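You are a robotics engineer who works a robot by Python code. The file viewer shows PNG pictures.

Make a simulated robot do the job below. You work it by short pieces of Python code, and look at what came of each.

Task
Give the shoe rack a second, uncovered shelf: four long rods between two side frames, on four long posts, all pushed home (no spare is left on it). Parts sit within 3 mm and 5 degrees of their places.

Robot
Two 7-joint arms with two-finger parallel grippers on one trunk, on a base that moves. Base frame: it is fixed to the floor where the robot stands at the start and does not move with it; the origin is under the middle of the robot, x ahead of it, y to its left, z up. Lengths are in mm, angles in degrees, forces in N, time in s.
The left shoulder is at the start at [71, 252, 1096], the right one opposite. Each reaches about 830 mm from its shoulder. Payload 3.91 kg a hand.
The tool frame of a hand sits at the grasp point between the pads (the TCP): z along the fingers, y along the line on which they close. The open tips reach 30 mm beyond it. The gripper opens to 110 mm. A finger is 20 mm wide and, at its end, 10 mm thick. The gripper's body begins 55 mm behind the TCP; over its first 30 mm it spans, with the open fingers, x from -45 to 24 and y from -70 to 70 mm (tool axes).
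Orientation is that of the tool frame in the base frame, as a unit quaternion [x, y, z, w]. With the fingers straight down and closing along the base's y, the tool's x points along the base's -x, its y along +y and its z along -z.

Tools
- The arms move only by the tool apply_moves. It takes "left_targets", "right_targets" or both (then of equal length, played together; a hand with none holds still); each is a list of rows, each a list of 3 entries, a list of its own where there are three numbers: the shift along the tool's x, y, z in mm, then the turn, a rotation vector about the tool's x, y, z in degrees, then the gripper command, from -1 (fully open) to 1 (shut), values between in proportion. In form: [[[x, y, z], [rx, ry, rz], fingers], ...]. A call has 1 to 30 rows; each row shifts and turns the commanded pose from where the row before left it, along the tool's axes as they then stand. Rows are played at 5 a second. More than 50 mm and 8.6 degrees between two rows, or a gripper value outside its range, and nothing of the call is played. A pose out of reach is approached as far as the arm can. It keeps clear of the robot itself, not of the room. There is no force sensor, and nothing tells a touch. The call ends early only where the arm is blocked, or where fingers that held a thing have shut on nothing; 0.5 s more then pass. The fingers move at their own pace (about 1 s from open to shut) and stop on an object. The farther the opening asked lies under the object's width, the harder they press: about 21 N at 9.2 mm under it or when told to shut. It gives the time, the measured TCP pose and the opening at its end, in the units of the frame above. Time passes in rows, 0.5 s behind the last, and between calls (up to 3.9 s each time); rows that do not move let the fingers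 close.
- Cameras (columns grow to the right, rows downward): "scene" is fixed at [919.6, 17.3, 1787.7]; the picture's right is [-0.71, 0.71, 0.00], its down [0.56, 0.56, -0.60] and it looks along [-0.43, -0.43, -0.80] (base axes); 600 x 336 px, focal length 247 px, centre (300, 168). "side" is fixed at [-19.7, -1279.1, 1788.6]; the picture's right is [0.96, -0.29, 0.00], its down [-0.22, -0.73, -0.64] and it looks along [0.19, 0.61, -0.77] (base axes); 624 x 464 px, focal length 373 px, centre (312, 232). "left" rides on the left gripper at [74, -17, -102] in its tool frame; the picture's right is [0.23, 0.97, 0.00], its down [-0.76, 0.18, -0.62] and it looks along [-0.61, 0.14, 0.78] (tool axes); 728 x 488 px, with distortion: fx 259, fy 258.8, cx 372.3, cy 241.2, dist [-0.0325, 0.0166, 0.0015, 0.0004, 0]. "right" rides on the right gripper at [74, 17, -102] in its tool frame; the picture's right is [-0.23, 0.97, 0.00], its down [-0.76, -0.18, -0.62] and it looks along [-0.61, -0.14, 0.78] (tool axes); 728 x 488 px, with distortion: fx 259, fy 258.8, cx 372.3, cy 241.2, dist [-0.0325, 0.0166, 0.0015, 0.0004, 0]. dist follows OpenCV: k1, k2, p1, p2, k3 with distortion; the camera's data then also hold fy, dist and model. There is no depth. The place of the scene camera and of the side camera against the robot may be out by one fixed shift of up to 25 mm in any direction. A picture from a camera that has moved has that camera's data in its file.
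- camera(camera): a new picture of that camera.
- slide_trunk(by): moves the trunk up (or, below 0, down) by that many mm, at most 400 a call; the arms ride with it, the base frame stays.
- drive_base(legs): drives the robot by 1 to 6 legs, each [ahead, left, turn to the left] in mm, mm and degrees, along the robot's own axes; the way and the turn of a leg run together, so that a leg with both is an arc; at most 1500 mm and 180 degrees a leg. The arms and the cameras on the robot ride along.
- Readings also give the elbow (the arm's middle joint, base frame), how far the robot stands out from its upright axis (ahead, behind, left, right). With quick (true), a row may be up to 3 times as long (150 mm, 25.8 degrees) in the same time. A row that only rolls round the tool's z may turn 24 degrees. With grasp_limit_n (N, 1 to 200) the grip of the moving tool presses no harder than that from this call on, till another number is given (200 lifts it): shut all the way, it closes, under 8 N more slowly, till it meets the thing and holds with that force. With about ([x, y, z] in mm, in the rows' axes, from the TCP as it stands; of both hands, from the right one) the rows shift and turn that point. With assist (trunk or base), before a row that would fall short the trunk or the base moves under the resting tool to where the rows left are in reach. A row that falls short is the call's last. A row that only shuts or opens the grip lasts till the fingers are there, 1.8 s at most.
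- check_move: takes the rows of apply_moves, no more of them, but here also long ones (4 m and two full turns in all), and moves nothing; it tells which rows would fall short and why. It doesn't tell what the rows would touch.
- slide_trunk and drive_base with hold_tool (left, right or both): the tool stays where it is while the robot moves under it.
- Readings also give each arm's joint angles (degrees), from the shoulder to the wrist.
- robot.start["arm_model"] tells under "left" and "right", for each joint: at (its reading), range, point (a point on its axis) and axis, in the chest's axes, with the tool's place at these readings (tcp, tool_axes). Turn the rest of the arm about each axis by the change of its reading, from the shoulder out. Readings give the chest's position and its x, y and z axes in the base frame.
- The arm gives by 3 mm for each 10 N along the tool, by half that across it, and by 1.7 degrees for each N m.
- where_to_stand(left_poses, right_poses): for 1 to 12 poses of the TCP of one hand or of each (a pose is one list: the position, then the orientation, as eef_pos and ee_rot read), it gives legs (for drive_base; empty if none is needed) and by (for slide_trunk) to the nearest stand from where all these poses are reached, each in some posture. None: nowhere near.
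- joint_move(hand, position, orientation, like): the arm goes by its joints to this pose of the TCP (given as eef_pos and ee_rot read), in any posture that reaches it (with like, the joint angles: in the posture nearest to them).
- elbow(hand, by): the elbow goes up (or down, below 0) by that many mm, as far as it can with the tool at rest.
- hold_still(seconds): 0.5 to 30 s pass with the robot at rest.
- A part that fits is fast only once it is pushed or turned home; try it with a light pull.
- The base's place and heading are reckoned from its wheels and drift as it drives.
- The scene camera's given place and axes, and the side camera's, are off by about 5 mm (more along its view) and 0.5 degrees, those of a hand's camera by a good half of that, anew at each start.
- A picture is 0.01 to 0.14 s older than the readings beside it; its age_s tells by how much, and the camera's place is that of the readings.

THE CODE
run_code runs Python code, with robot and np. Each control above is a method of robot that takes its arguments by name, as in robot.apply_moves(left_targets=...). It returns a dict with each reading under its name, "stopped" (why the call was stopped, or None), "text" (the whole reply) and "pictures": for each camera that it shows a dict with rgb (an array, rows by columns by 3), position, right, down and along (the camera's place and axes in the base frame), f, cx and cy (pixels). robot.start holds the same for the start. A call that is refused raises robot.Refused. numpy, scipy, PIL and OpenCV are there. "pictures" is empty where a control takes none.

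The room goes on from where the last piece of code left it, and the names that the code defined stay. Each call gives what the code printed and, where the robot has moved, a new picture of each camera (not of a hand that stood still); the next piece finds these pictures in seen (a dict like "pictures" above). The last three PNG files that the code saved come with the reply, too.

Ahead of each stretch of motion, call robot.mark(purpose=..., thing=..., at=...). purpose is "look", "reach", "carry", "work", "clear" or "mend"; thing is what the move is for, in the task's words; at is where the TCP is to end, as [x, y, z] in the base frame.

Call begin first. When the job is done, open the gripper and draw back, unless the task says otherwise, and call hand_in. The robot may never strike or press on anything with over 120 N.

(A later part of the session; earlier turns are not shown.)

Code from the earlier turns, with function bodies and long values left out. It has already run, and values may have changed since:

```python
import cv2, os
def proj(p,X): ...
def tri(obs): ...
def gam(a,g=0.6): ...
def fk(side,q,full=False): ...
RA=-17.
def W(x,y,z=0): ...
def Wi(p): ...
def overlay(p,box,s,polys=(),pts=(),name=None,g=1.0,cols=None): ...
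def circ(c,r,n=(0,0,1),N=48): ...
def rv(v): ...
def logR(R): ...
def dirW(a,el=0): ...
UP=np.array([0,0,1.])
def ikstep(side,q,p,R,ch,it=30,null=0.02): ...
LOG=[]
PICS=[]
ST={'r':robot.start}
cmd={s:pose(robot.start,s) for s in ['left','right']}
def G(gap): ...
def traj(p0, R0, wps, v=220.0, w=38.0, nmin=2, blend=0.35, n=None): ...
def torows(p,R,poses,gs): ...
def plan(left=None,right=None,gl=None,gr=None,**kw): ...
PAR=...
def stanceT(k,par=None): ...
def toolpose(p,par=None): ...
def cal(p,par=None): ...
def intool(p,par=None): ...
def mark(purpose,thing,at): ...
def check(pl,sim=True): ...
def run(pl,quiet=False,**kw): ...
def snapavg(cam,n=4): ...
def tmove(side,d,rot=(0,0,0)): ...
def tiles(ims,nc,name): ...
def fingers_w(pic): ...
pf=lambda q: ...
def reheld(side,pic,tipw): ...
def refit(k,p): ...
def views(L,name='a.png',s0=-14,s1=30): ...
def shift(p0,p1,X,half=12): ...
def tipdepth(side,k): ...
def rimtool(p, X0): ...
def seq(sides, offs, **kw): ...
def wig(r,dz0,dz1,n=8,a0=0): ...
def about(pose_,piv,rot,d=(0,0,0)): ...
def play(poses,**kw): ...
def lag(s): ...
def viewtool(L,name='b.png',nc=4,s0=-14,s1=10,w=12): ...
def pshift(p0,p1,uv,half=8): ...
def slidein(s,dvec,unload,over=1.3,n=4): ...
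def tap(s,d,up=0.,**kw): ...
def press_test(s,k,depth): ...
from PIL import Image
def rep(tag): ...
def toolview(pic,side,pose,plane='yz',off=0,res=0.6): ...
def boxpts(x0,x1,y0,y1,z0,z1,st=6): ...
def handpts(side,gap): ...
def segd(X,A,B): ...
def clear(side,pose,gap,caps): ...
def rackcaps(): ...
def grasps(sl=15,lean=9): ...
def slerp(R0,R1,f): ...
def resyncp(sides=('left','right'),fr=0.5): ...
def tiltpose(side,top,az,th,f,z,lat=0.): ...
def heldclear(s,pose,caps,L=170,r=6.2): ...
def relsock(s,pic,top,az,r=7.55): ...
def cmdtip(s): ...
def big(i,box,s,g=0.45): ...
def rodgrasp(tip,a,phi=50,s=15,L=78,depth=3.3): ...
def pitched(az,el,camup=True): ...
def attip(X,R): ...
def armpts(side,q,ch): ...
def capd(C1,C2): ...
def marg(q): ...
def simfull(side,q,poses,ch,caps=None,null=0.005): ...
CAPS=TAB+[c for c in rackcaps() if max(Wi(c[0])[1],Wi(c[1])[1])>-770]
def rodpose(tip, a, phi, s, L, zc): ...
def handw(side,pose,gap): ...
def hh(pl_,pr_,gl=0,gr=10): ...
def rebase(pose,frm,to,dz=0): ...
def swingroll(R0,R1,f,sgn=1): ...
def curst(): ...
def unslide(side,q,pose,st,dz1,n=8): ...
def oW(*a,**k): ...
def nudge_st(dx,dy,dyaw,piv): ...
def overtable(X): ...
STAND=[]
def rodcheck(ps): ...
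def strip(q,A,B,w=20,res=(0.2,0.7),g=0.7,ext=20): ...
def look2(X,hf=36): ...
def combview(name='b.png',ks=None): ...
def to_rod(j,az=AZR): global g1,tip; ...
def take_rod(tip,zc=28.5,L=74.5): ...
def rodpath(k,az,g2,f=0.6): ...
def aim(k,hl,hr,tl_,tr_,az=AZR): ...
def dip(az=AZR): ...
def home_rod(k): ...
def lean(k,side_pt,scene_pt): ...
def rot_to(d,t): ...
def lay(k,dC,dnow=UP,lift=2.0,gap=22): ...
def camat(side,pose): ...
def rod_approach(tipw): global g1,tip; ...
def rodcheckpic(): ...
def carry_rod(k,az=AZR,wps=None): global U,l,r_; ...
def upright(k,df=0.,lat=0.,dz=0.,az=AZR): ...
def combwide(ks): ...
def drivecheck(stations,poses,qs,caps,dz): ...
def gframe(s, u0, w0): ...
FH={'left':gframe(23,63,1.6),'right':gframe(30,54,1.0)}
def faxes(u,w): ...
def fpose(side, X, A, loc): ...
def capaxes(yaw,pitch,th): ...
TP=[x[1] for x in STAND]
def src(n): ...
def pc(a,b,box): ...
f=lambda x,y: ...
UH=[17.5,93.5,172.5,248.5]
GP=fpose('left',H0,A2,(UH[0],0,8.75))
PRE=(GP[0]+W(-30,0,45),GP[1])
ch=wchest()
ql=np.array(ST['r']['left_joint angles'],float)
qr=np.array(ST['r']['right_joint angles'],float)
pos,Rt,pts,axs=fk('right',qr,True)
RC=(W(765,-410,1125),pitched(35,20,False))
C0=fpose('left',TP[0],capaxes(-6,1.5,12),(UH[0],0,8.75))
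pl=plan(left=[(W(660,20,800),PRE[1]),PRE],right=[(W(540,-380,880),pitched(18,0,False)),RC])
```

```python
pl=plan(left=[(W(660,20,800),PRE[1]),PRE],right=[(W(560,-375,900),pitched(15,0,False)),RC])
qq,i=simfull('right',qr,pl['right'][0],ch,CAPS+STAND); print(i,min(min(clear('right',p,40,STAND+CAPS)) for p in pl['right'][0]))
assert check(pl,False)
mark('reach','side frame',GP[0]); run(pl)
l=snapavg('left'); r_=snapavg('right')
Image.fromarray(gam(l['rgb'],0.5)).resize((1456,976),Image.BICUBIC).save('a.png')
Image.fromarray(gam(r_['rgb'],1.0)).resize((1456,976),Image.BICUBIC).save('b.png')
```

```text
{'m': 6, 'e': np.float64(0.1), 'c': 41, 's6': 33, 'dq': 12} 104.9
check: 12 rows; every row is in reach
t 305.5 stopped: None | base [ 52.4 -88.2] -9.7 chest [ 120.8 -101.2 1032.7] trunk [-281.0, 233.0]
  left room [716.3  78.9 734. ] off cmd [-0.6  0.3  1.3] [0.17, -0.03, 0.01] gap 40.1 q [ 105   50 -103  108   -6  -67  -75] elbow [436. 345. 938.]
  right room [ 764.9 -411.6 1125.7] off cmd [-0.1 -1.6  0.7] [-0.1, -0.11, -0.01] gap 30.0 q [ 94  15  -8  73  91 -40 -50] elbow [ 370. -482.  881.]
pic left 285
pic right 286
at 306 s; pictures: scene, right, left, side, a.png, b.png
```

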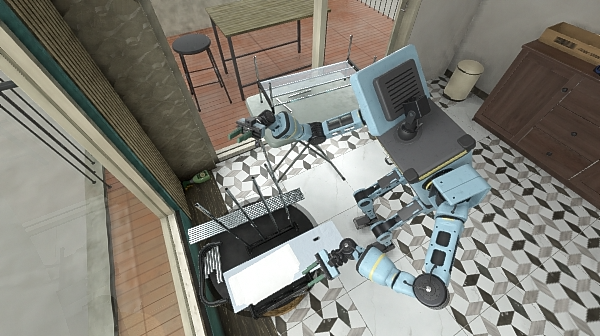

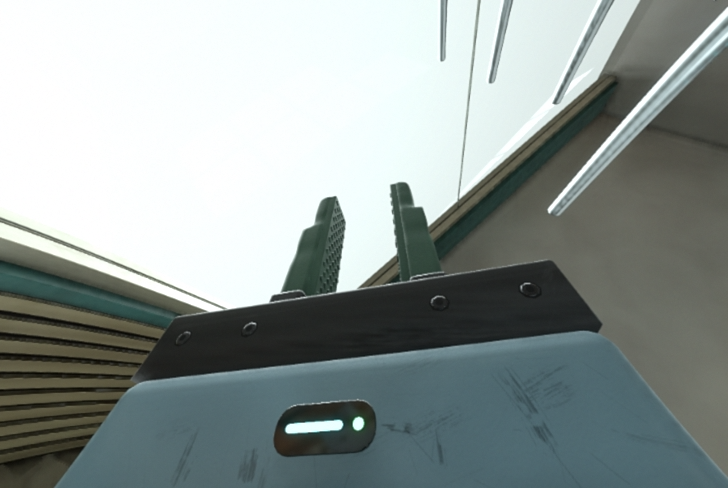

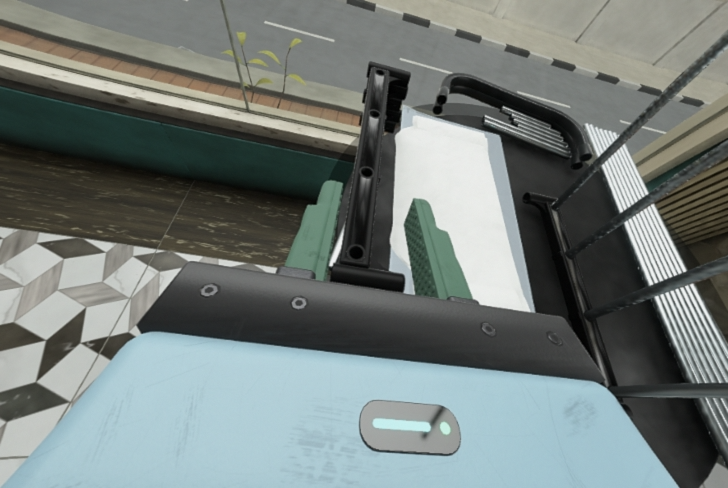

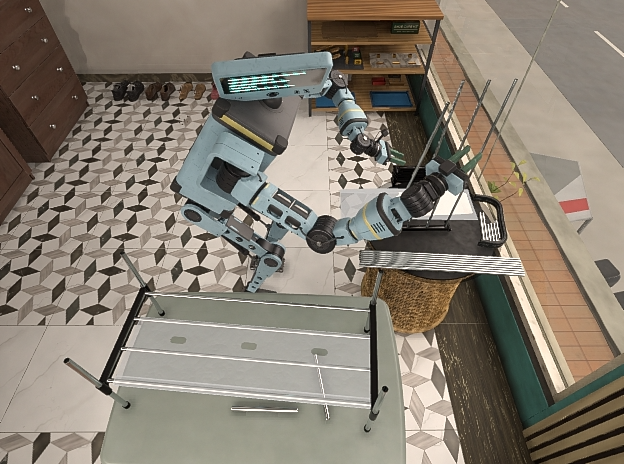

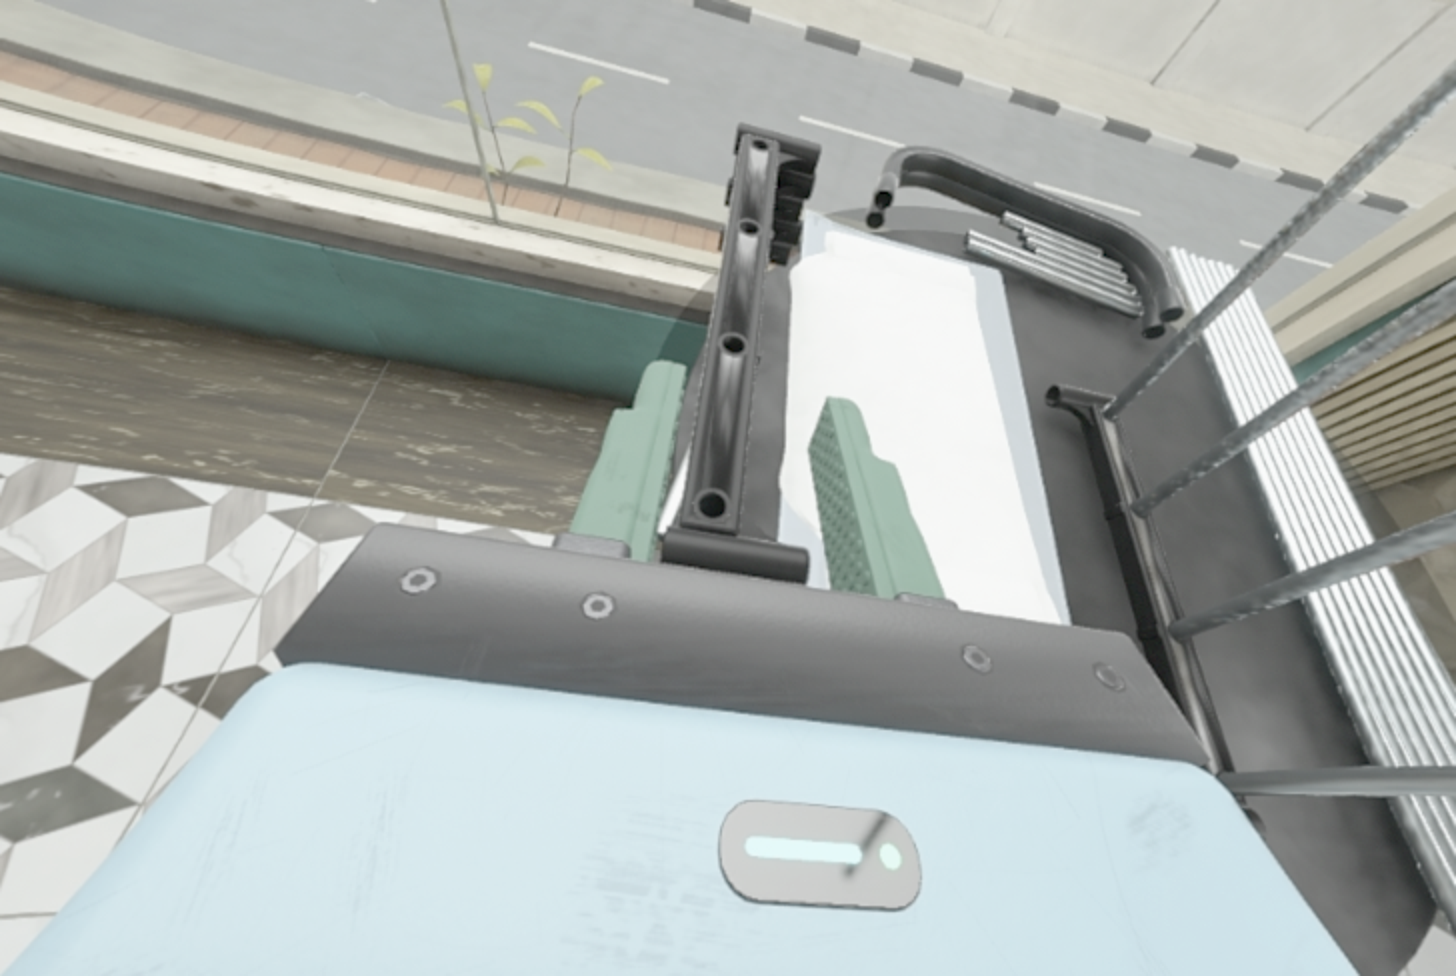

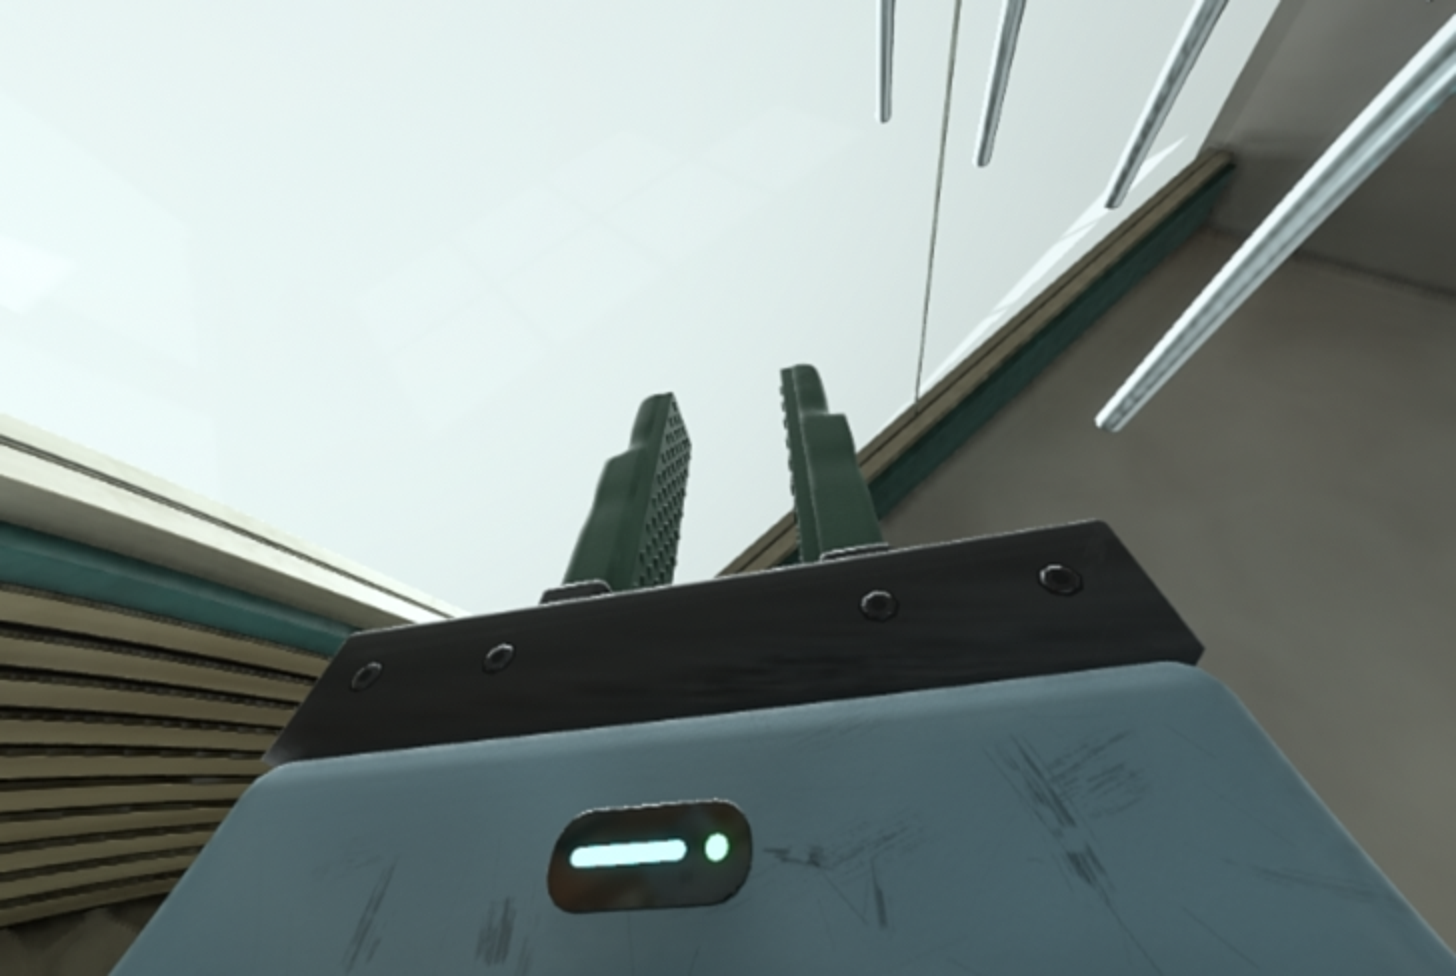

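```python
q=cal(285)
a=oW(q,682,690,1000,20,120,0.2,0.45,10); b=oW(q,586,680,1000,20,140,0.2,0.45,10); c=oW(cal(283),586,680,1000,20,140,0.2,0.45,10)
tiles([b,a,c],1,'a.png')
tiles([big(2,(260,120,340,220),8,0.5),big(1,(490,140,570,240),8,0.5)],2,'b.png')
```

```text
at 306 s; pictures: a.png, b.png
```

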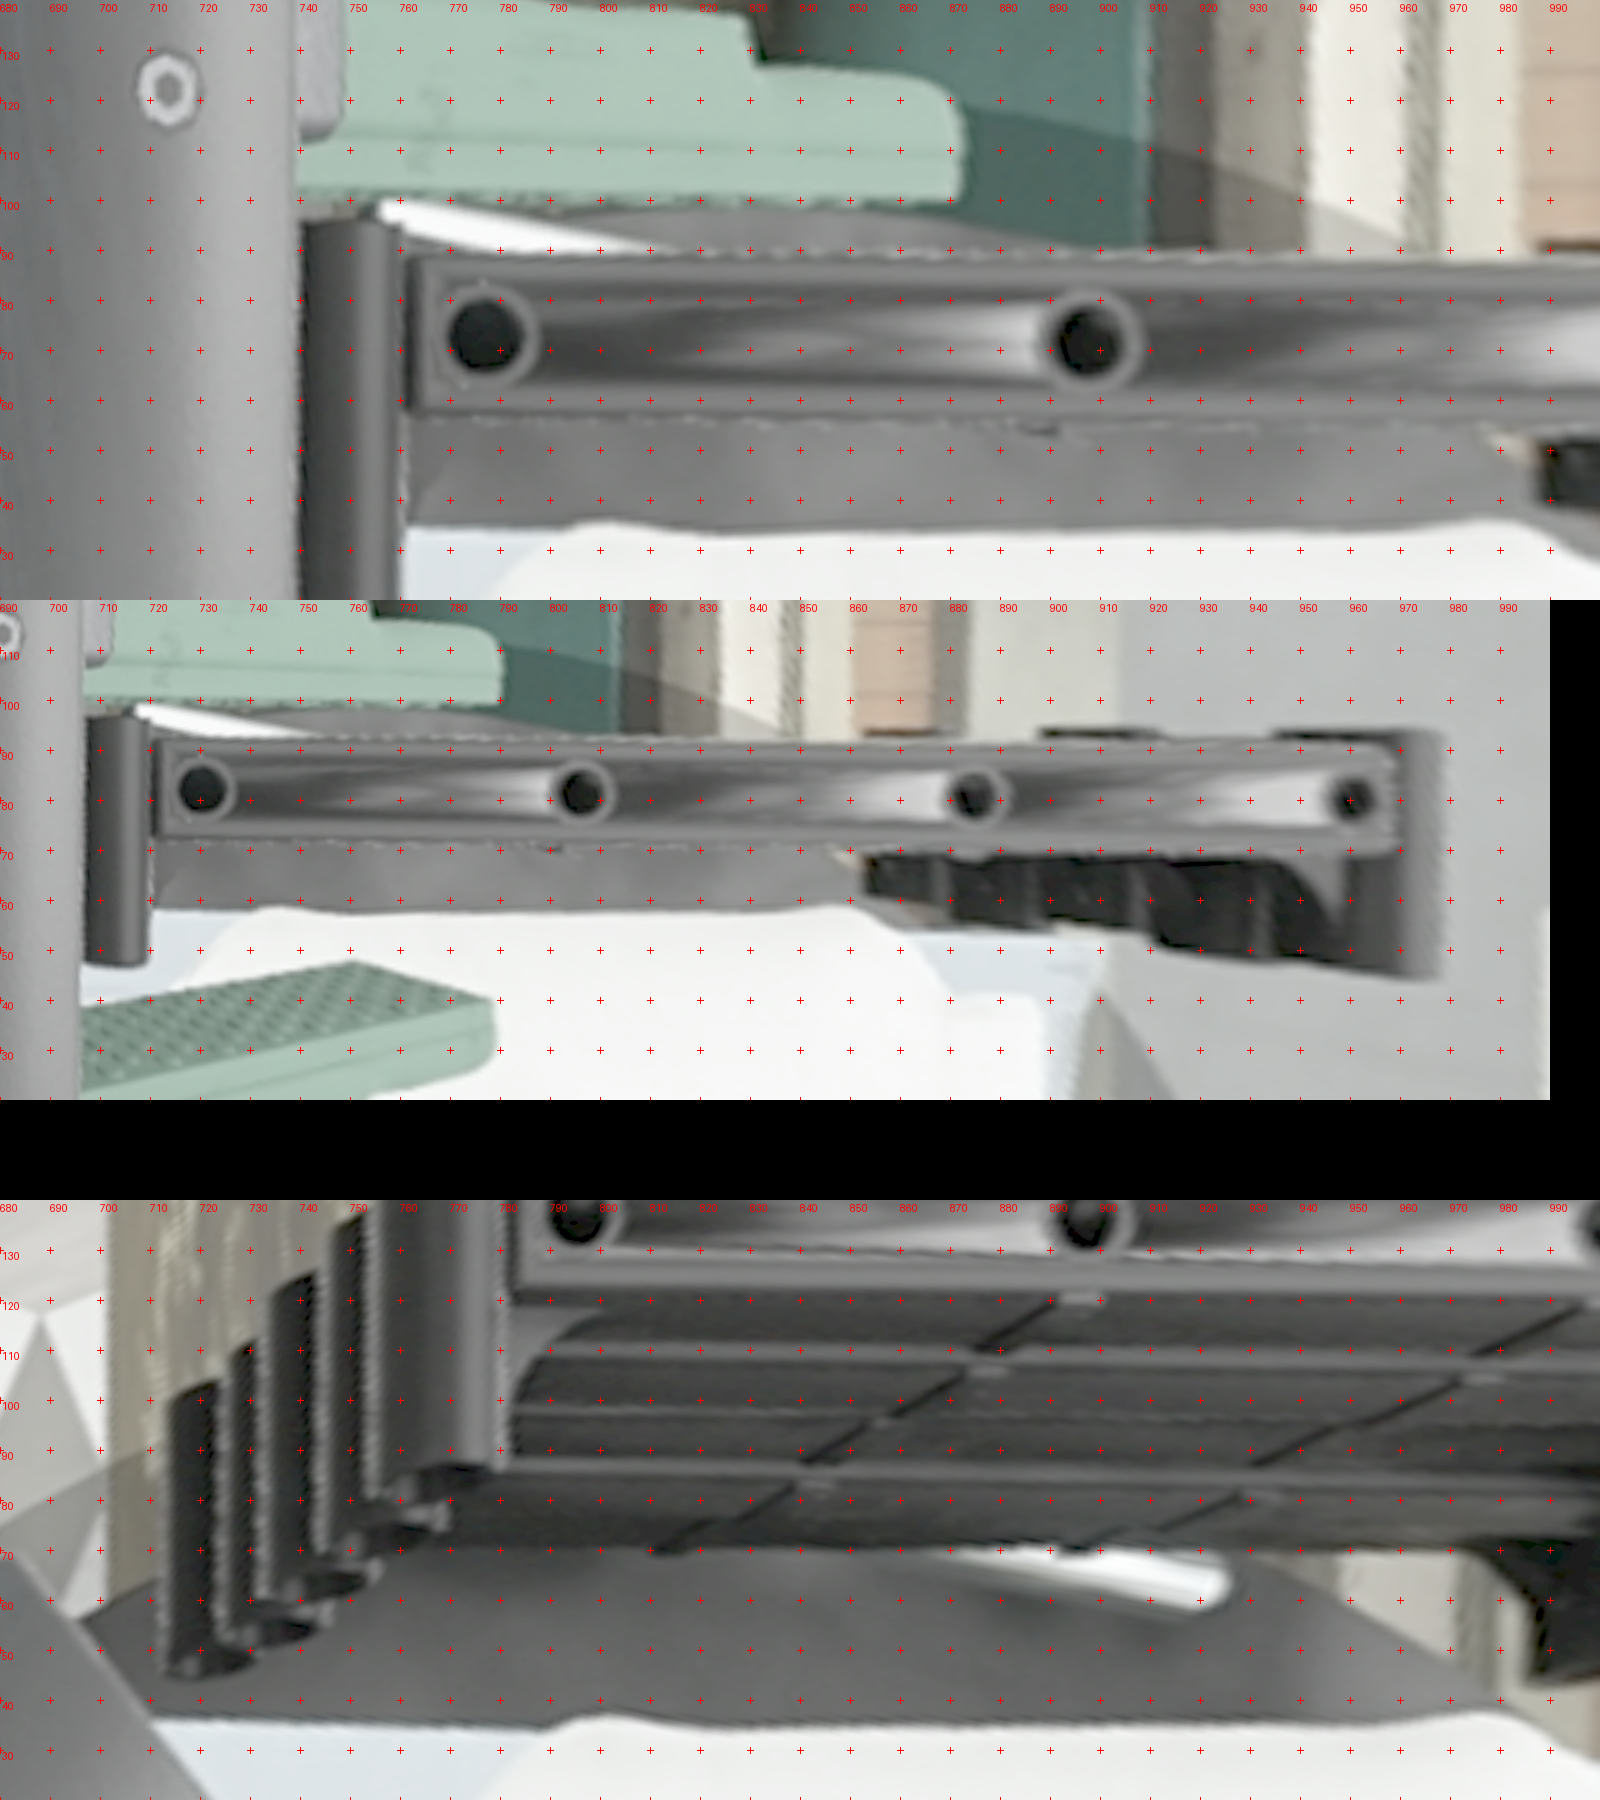

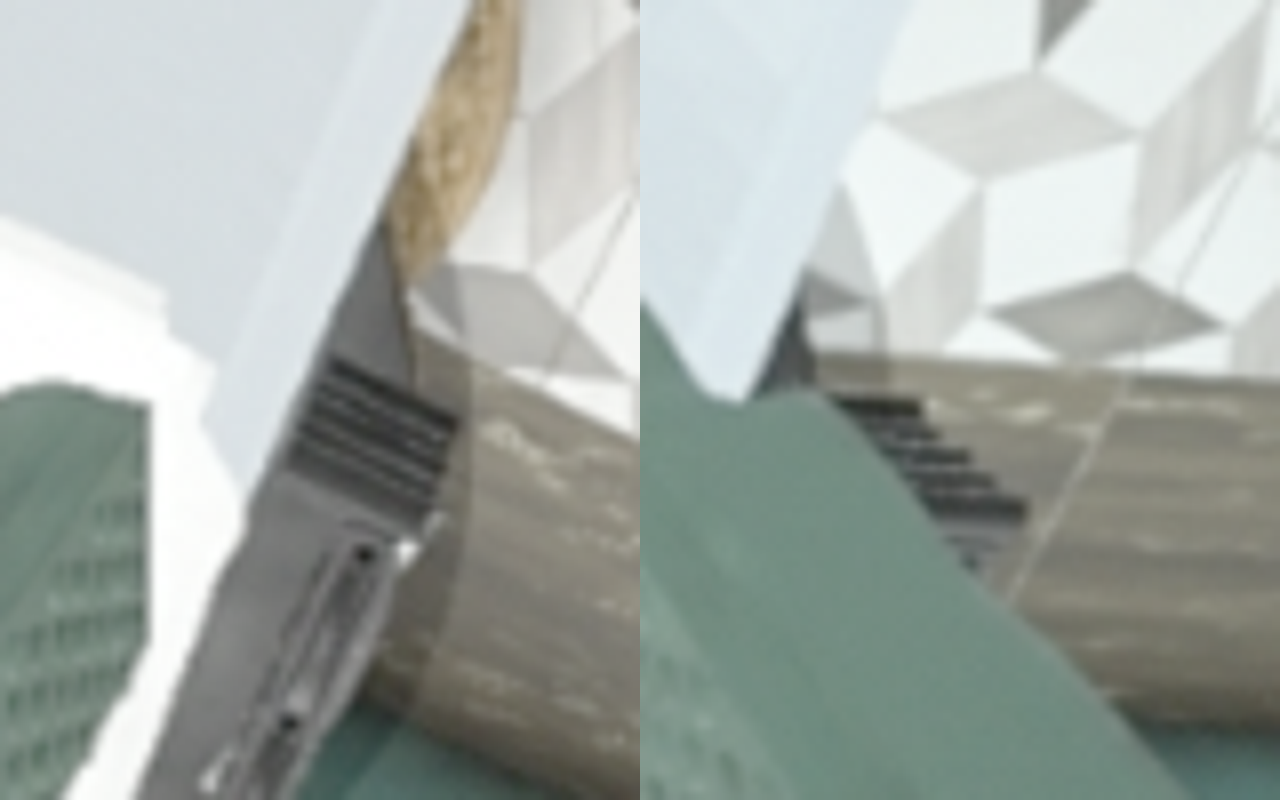

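```python
scs=[p for p in PICS if p['cam']=='scene']; sc=snapavg('scene',4); sd=snapavg('side',4)
print([(p['id'],LOG[p['log']]['clock']) for p in scs])
for p in scs: print(p['id'],pc(p,PICS[281],(245,275,300,322)),end='; ')
tiles([big(scs[0]['id'],(180,180,360,330),5,0.6),big(281,(180,180,360,330),5,0.6),big(3,(350,150,530,300),5,0.6),big(282,(350,150,530,300),5,0.6)],2,'a.png')
```

```text
pic scene 287
pic side 288
[(0, 0.0), (4, 5.3), (8, 7.3), (134, 128.2), (184, 200.6), (194, 205.0), (198, 206.2), (203, 208.5), (206, 212.1), (213, 224.3), (216, 226.4), (218, 226.4), (222, 226.4), (226, 229.1), (230, 230.5), (233, 232.4), (238, 235.9), (240, 240.6), (243, 243.5), (246, 243.5), (248, 246.2), (251, 250.4), (255, 260.0), (261, 265.8), (264, 269.1), (272, 285.6), (276, 287.9), (280, 302.1), (281, 302.1)]
0 (0.995, array([-0.2, -0.1], dtype=float32)); 4 (0.676, array([-0.4, -0.4], dtype=float32)); 8 (0.593, array([-0.7, -0. ], dtype=float32)); 134 (0.998, array([-0., -0.], dtype=float32)); 184 (0.911, array([ 0.1, -0.1], dtype=float32)); 194 (0.908, array([ 0.1, -0. ], dtype=float32)); 198 (0.907, array([ 0.1, -0. ], dtype=float32)); 203 (0.906, array([ 0.1, -0. ], dtype=float32)); 206 (0.916, array([ 0. , -0.1], dtype=float32)); 213 (0.91, array([ 0.1, -0. ], dtype=float32)); 216 (0.908, array([ 0.1, -0. ], dtype=float32)); 218 (0.909, array([ 0.1, -0. ], dtype=float32)); 222 (0.909, array([ 0.1, -0. ], dtype=float32)); 226 (0.912, array([ 0.1, -0. ], dtype=float32)); 230 (0.911, array([ 0.1, -0. ], dtype=float32)); 233 (0.91, array([0.1, 0. ], dtype=float32)); 238 (0.996, array([ 0., -0.], dtype=float32)); 240 (0.992, array([ 0., -0.], dtype=float32)); 243 (0.991, array([ 0., -0.], dtype=float32)); 246 (0.991, array([ 0., -0.], dtype=float32)); 248 (0.991, array([ 0.,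 -0.], dtype=float32)); 251 (0.777, array([-0. , -0.1], dtype=float32)); 255 (0.777, array([ 0. , -0.1], dtype=float32)); 261 (0.773, array([-0. , -0.1], dtype=float32)); 264 (0.773, array([-0. , -0.1], dtype=float32)); 272 (0.769, array([ 0. , -0.1], dtype=float32)); 276 (0.335, array([ 0.3, -0.2], dtype=float32)); 280 (1.0, array([ 0., -0.], dtype=float32)); 281 (1.0, array([0., 0.], dtype=float32));
at 306 s; pictures: a.png
```

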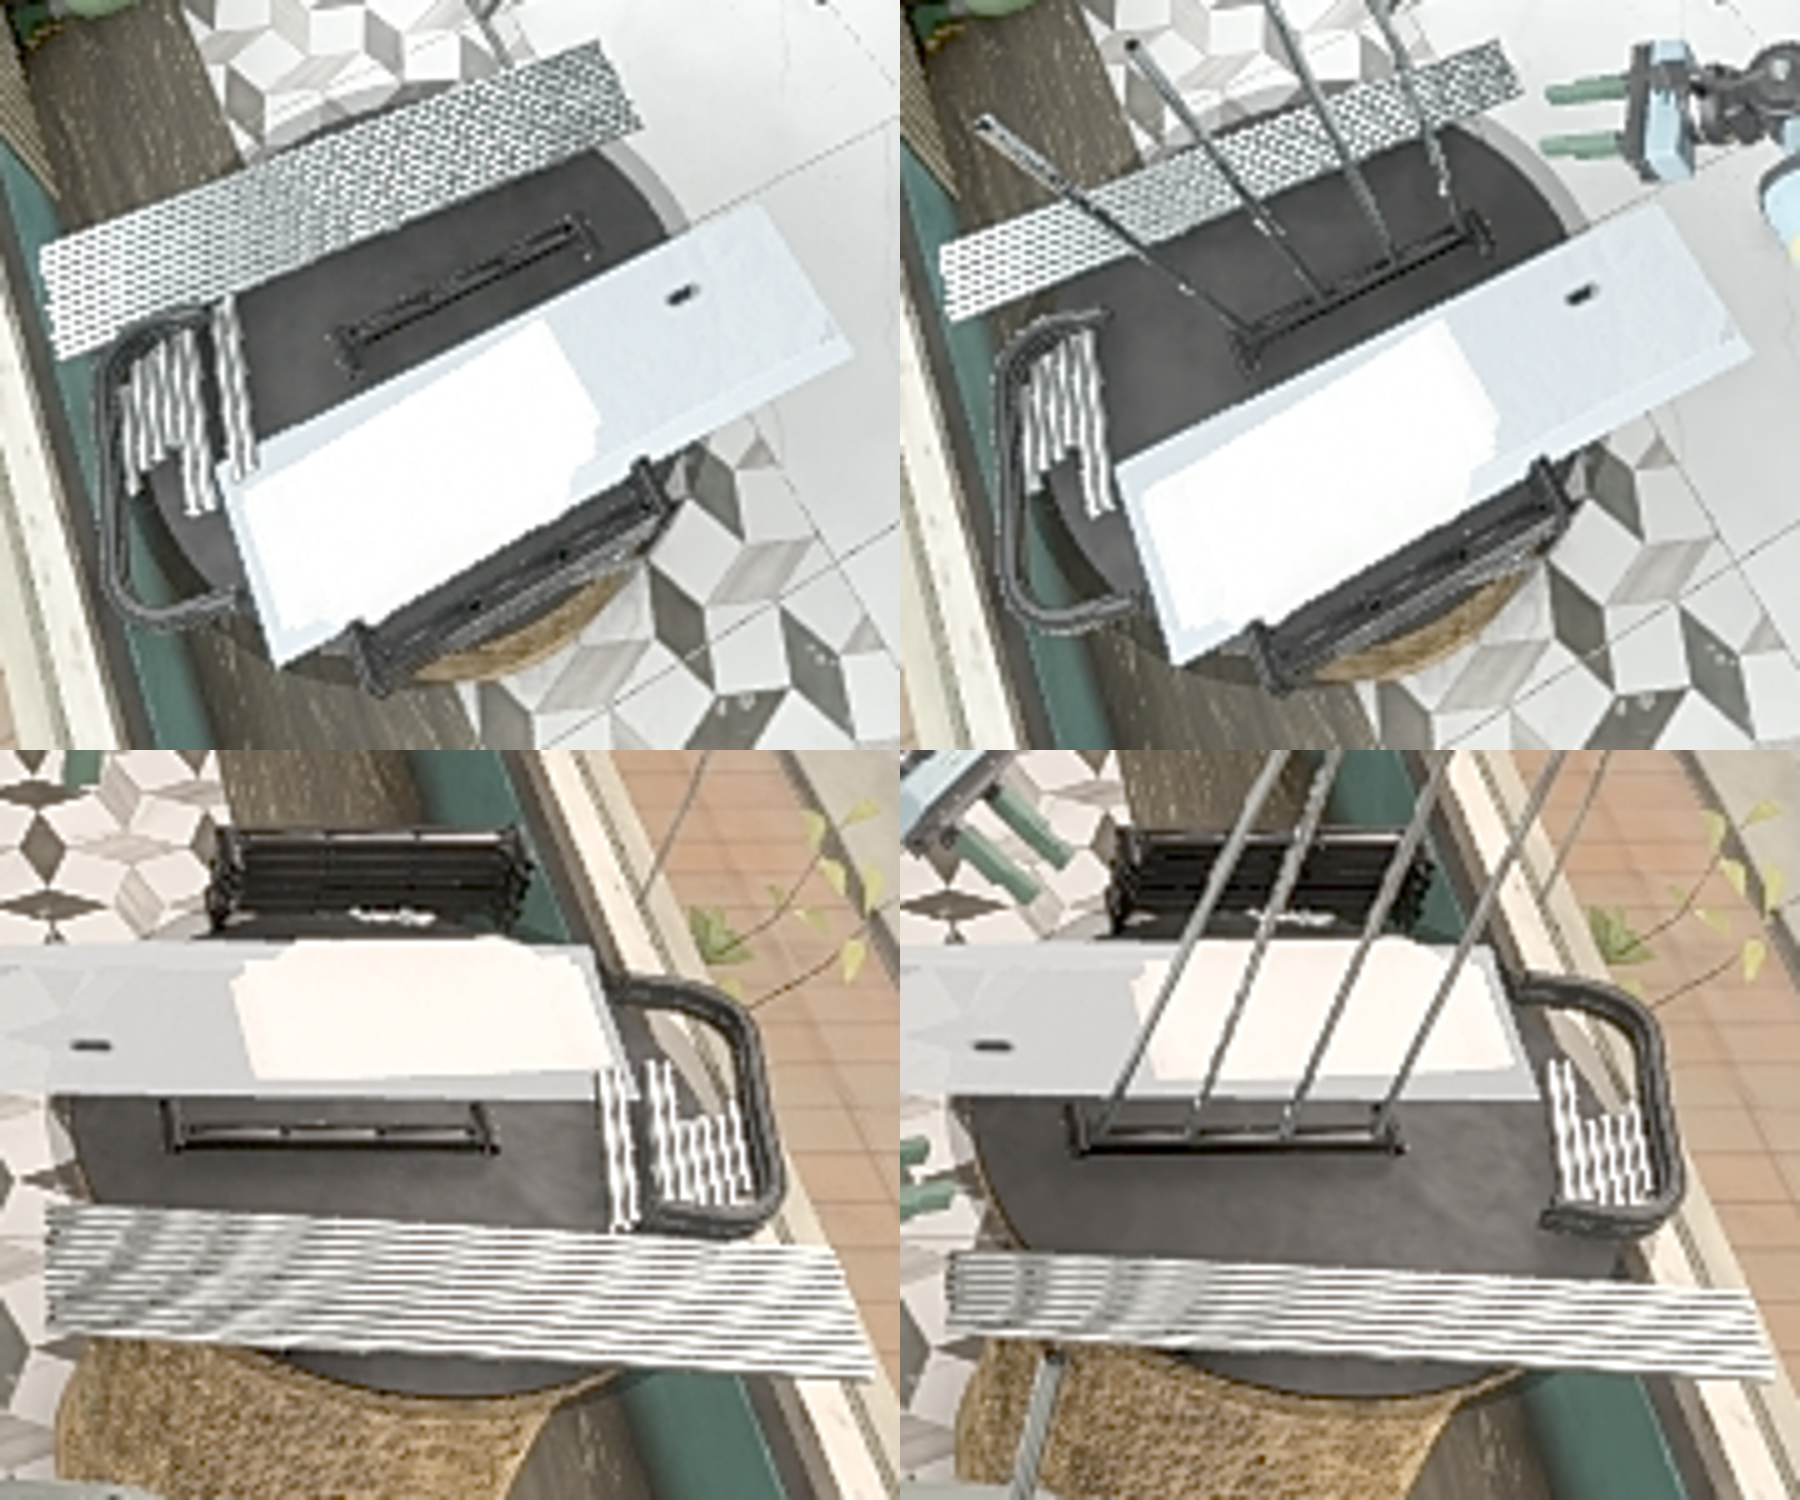

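```python
np.set_printoptions(precision=2,suppress=True)
for nm,box in [('stack',(245,275,300,322)),('stackfar',(245,298,266,322)),('stacknear',(298,268,320,290)),('floor',(400,250,480,320)),('cover',(310,215,355,265)),('rail',(195,235,225,310))]:
    print(nm,pc(PICS[0],PICS[281],box),pc(PICS[134],PICS[281],box))
for nm,box in [('stackL',(388,162,405,190)),('stackR',(448,162,460,190)),('shelf',(310,20,420,110))]:
    print(nm,[(i,pc(PICS[i],PICS[135],box)) for i in (3,7,11,36,39,72)])
def ringfit(q,X0,A,r_in=4.75,r_out=7.0,show=False):
    # centre of a hole's light ring in the plane through X0 spanned by A[:,0],A[:,1]
    g=q.get('fl',q['rgb']).astype(np.float32).mean(2); X=X0.copy(); th=np.radians(np.arange(0,360,10)); rr=np.arange(2.5,6.6,0.1)
    for it in range(4):
        Pn=X+rr[None,:,None]*(np.cos(th)[:,None,None]*A[:,0]+np.sin(th)[:,None,None]*A[:,1]); uv=proj(q,Pn.reshape(-1,3)).astype(np.float32)
        I=cv2.remap(g,uv[:,0].reshape(len(th),-1),uv[:,1].reshape(len(th),-1),cv2.INTER_CUBIC); D=np.clip(np.diff(cv2.GaussianBlur(I,(7,1),1.5),axis=1),0,None)**3
        re=(D*(rr[:-1]+0.05)).sum(1)/(D.sum(1)+1e-9); c=np.linalg.lstsq(np.c_[np.cos(th),np.sin(th),np.ones(len(th))],re,rcond=None)[0]; X=X+c[0]*A[:,0]+c[1]*A[:,1]
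    return X,c[2]
A2=faxes(dirW(-0.5),UP); HH=[]
for xa,xb in zip([(730.3,82.3),(806,81.7),(884.7,80.9),(960.6,80.3)],[(729,78.8),(805,78.3),(883.8,77.6),(959.6,77)]):
    Xa,ra=ringfit(cal(285),W(*xa,682),A2); Xb,rb=ringfit(cal(283),W(*xb,682),A2)
    X,e=tri([(cal(285),*proj(cal(285),Xa)[0]),(cal(283),*proj(cal(283),Xb)[0])]); HH.append(X); print(Wi(Xa),round(ra,2),Wi(Xb),round(rb,2),Wi(X),e)
print(np.linalg.norm(np.diff(HH,axis=0),axis=1)); t,R=toolpose(PICS[285]); print(Wi(t-cmd['left'][0]),Wi(logR(R@cmd['left'][1].T)))
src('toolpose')
```

```text
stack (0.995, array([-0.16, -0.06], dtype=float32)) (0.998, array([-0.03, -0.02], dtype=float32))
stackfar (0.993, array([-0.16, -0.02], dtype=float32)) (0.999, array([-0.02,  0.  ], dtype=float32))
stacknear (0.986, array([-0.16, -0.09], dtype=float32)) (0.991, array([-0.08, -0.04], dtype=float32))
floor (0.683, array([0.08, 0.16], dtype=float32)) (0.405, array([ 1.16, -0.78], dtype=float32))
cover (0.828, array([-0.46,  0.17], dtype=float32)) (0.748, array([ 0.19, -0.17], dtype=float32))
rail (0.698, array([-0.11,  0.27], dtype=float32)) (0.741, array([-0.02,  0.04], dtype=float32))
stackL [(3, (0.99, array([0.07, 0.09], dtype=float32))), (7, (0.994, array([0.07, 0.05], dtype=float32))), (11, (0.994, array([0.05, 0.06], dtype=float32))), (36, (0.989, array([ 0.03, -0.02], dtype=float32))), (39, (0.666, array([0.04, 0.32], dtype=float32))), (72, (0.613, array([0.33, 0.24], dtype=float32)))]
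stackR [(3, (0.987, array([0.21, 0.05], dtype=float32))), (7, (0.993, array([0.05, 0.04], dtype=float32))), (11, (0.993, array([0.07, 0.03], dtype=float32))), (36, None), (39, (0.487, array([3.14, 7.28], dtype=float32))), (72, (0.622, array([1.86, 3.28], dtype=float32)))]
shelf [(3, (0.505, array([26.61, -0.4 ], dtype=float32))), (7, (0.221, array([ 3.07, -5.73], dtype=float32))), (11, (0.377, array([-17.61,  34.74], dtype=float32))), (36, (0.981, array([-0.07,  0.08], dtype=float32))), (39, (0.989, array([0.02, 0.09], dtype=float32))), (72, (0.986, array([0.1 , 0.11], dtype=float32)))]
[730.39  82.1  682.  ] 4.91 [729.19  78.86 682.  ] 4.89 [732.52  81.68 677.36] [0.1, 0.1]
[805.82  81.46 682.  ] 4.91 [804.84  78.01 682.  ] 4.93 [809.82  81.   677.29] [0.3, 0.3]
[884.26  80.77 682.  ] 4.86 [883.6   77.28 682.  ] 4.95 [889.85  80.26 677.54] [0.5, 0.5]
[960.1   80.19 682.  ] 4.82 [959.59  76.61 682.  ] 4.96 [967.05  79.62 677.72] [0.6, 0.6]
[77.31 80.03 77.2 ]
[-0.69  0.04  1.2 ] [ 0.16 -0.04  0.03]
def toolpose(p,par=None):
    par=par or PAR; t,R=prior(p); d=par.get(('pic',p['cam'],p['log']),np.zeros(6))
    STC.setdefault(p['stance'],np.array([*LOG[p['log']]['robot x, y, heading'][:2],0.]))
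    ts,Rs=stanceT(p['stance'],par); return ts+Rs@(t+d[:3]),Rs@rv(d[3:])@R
at 306 s; pictures: none, as the robot has not moved
```

```python
UH=[16,93,173,250]; HT=8.5
H0=W(732.6,81.7,677.6); A2=faxes(dirW(-0.5),UP)
GP=fpose('left',H0,A2,(UH[0],0,HT)); print(Wi(GP[0]))
pl=plan(left=[(GP[0]+W(-6,0,16),GP[1]),GP],gl=G(32),v=80); assert check(pl,False); run(pl)
l=snapavg('left')
def fit_frame(p,side,guess=None,ks=range(4),verbose=True):
    # frame pose in the tool from the hole rings (roll about the bar kept)
    q=intool(p); o,B=guess or FH[side]; uv=[]
    for k in ks:
        X,rr=ringfit(q,o+B@np.array([UH[k],0,HT]),B); uv.append(proj(q,X)[0])
    def mod(x): return o+B@x[:3],B@rv([0,x[3],x[4]])
    def res(x):
        o2,B2=mod(x); return (proj(q,np.array([o2+B2@np.array([UH[k],0,HT]) for k in ks]))-uv).ravel()
    from scipy.optimize import least_squares
    s=least_squares(lambda x:np.r_[res(x)/0.08,x[3]/0.3,x[:3]/3],np.zeros(5))
    if verbose: print('shift u,v,w',s.x[:3],'pitch,yaw',s.x[3:],'res',res(s.x))
    return mod(s.x)
o,B=fit_frame(l,'left'); print('bar centre at the pads (tool y):',(o+B@[30,0,0])[1],(o+B@[60,0,0])[1])
q=intool(l); overlay(q,(280,0,470,310),4,[circ(o+B@[u,0,HT],5,B[:,2]) for u in UH],g=0.45,cols=[(255,0,0)]).save('a.png')
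```

```text
[751.98  81.53 683.02]
check: 5 rows; every row is in reach
t 307.0 stopped: None | base [ 52.37 -88.09] -9.7 chest [ 120.83 -101.18 1032.5 ] trunk [-281.0, 233.0]
  left room [751.    80.44 683.64] off cmd [-0.99 -1.09  0.62] [0.12, -0.04, 0.07] gap 32.0 q [ 102   44 -105   94  -10  -59  -70] elbow [447. 317. 914.]
  right room [ 764.95 -411.67 1125.54] off cmd [-0.05 -1.67  0.54] [-0.02, -0.06, -0.04] gap 30.0 q [ 94  15  -8  73  91 -40 -50] elbow [ 370. -482.  881.]
pic left 289
shift u,v,w [-0.64  0.44  0.56] pitch,yaw [ 0.18 -0.06] res [ 0.02 -0.01 -0.02  0.05 -0.04 -0.07  0.04  0.03]
bar centre at the pads (tool y): -0.40717874881154026 -0.3783661299497786
at 307 s; pictures: scene, left, side, a.png
```

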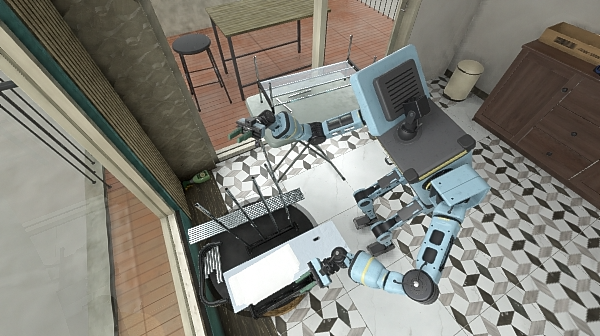

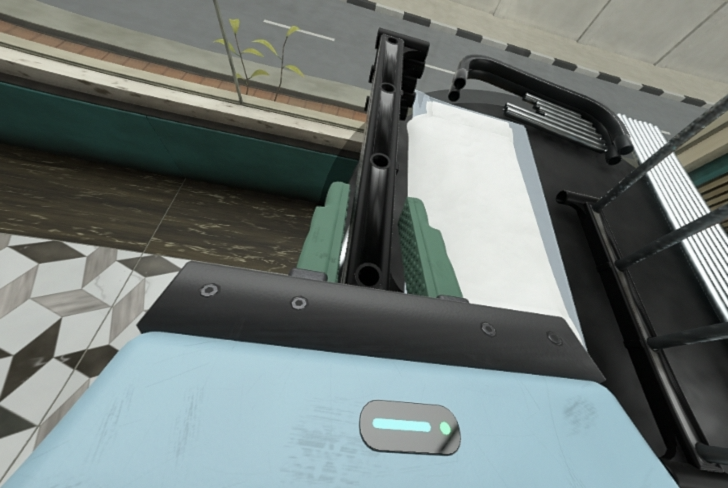

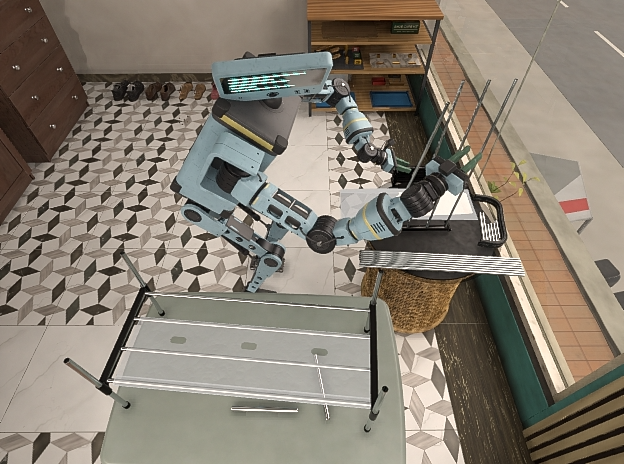

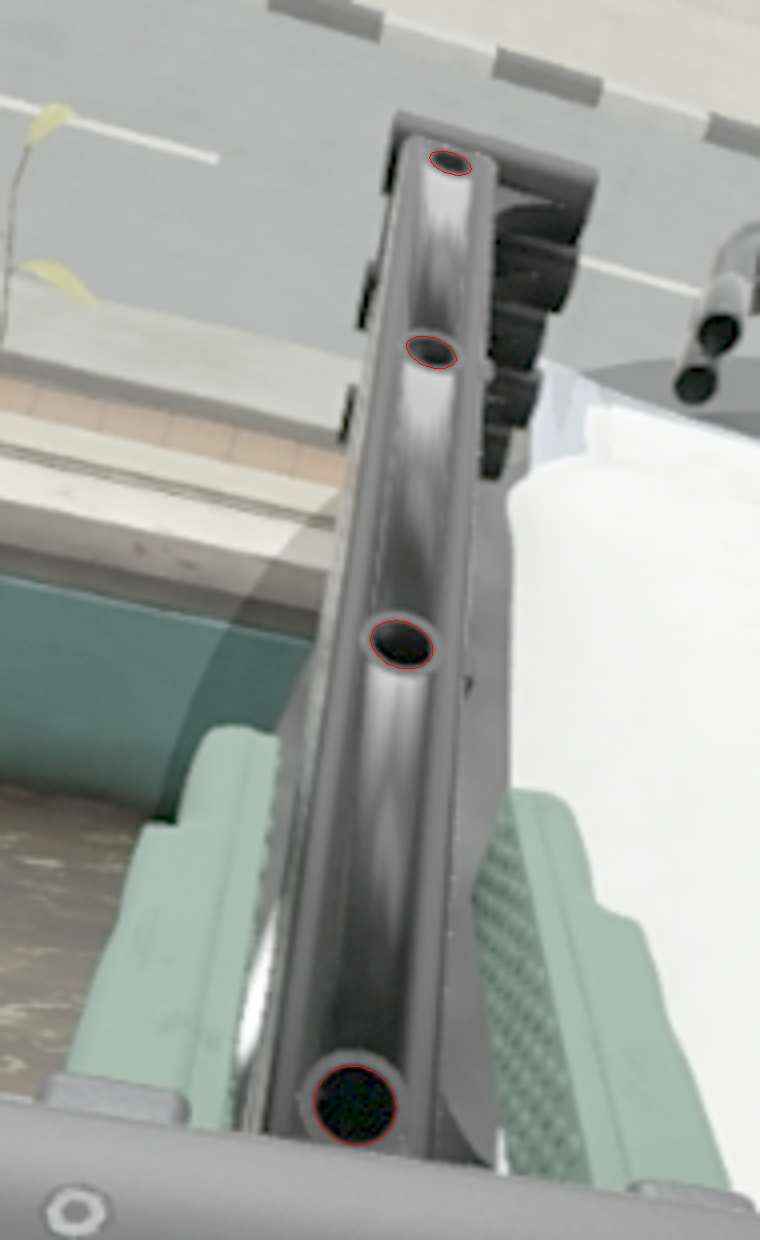

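```python
print(PAR['tipz'],PAR['he_left'])
q=intool(l); h=16
polys=[np.array([[10,s*h,-30],[10,s*h,30],[-10,s*h,30],[-10,s*h,-10]]) for s in (1,-1)]+[o+np.array([[8,10,HT],[120,10,HT]])@B.T,o+np.array([[8,-10,HT],[120,-10,HT]])@B.T]
overlay(q,(300,160,460,305),8,polys,g=0.45).save('a.png')
```

```text
[0.17] [ 2.58 -2.13 -1.04 -0.12 -0.16  0.17]
at 307 s; pictures: a.png
```

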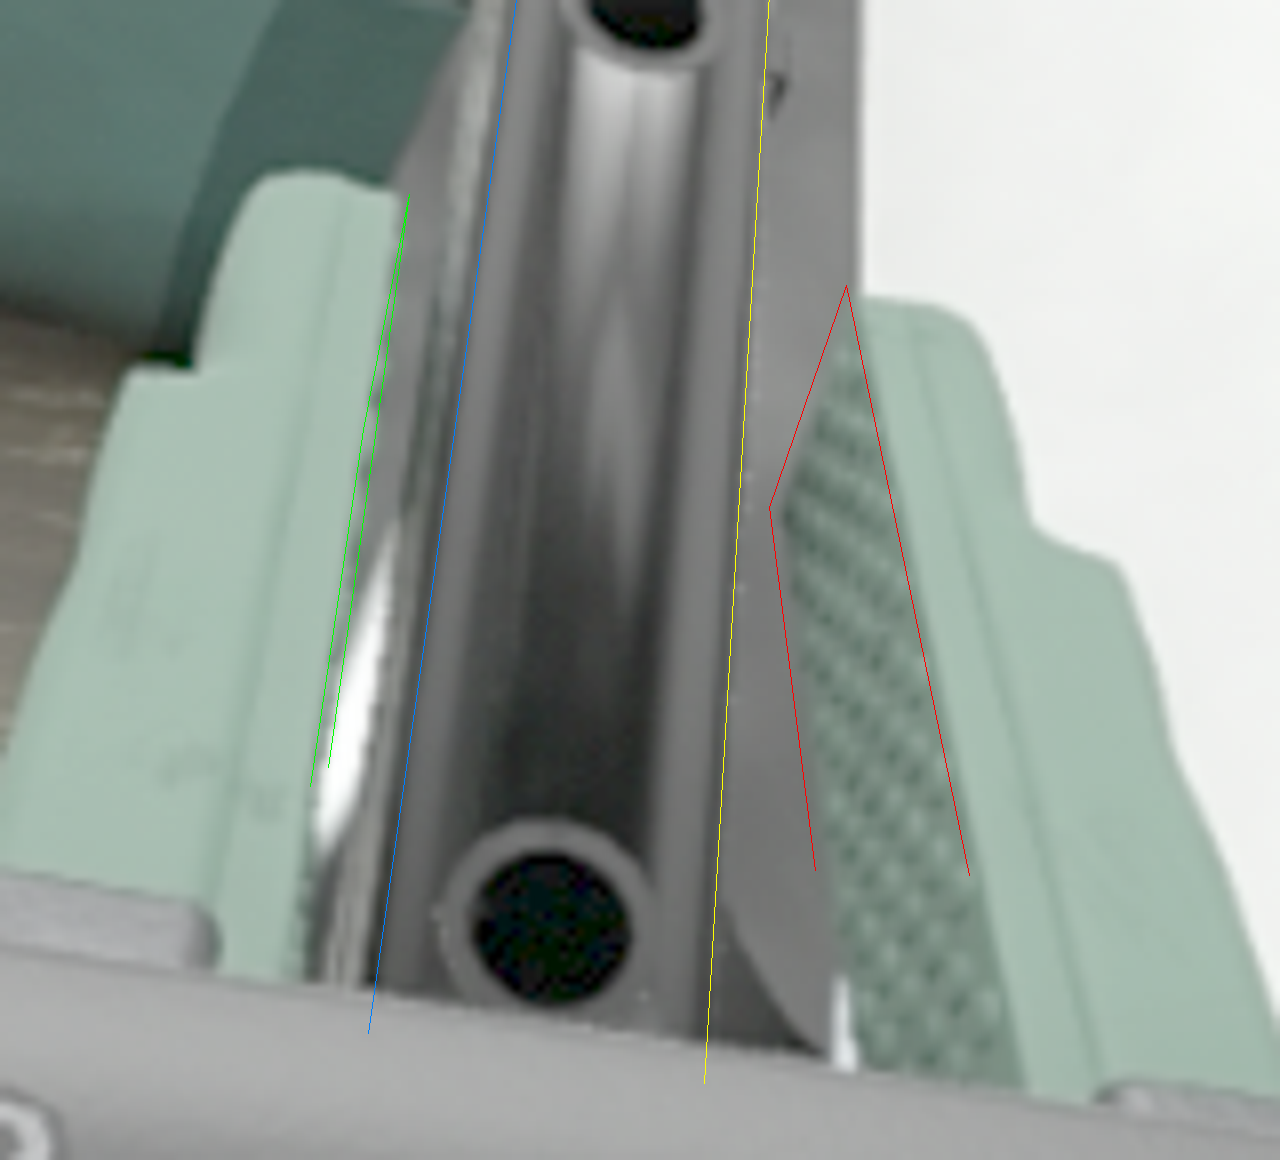

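```python
p,R=tmove('left',[0,-0.35,0]); P1=(p+UP*0.5,R)
pl={'left':([P1,P1,P1],torows(*cmd['left'],[P1,P1,P1],[G(32),G(32),-1]))}
run(pl,grasp_limit_n=5)
l0=l; l=snapavg('left'); o,B=fit_frame(l,'left'); print('bar centre at the pads (tool y):',(o+B@[30,0,0])[1],(o+B@[60,0,0])[1])
tiles([big(l0['id'],(280,0,470,310),4),big(l['id'],(280,0,470,310),4)],2,'a.png')
```

```text
t 308.2 stopped: None | base [ 52.39 -88.19] -9.7 chest [ 120.83 -101.18 1032.5 ] trunk [-281.0, 233.0]
  left room [750.66  81.   684.34] off cmd [-1.33 -0.88  0.81] [0.15, -0.03, 0.1] gap 109.8 q [ 102   45 -104   94  -10  -59  -70] elbow [447. 316. 915.]
  right room [ 764.95 -411.67 1125.54] off cmd [-0.05 -1.67  0.54] [-0.07, -0.09, 0.0] gap 30.0 q [ 94  15  -8  73  91 -40 -50] elbow [ 370. -482.  881.]
pic left 290
shift u,v,w [-0.18  0.07  0.33] pitch,yaw [ 0.14 -0.03] res [ 0.04 -0.02 -0.07  0.12 -0.01 -0.19  0.04  0.09]
bar centre at the pads (tool y): -0.054662878455202846 -0.03653223167191589
at 308 s; pictures: scene, left, side, a.png
```

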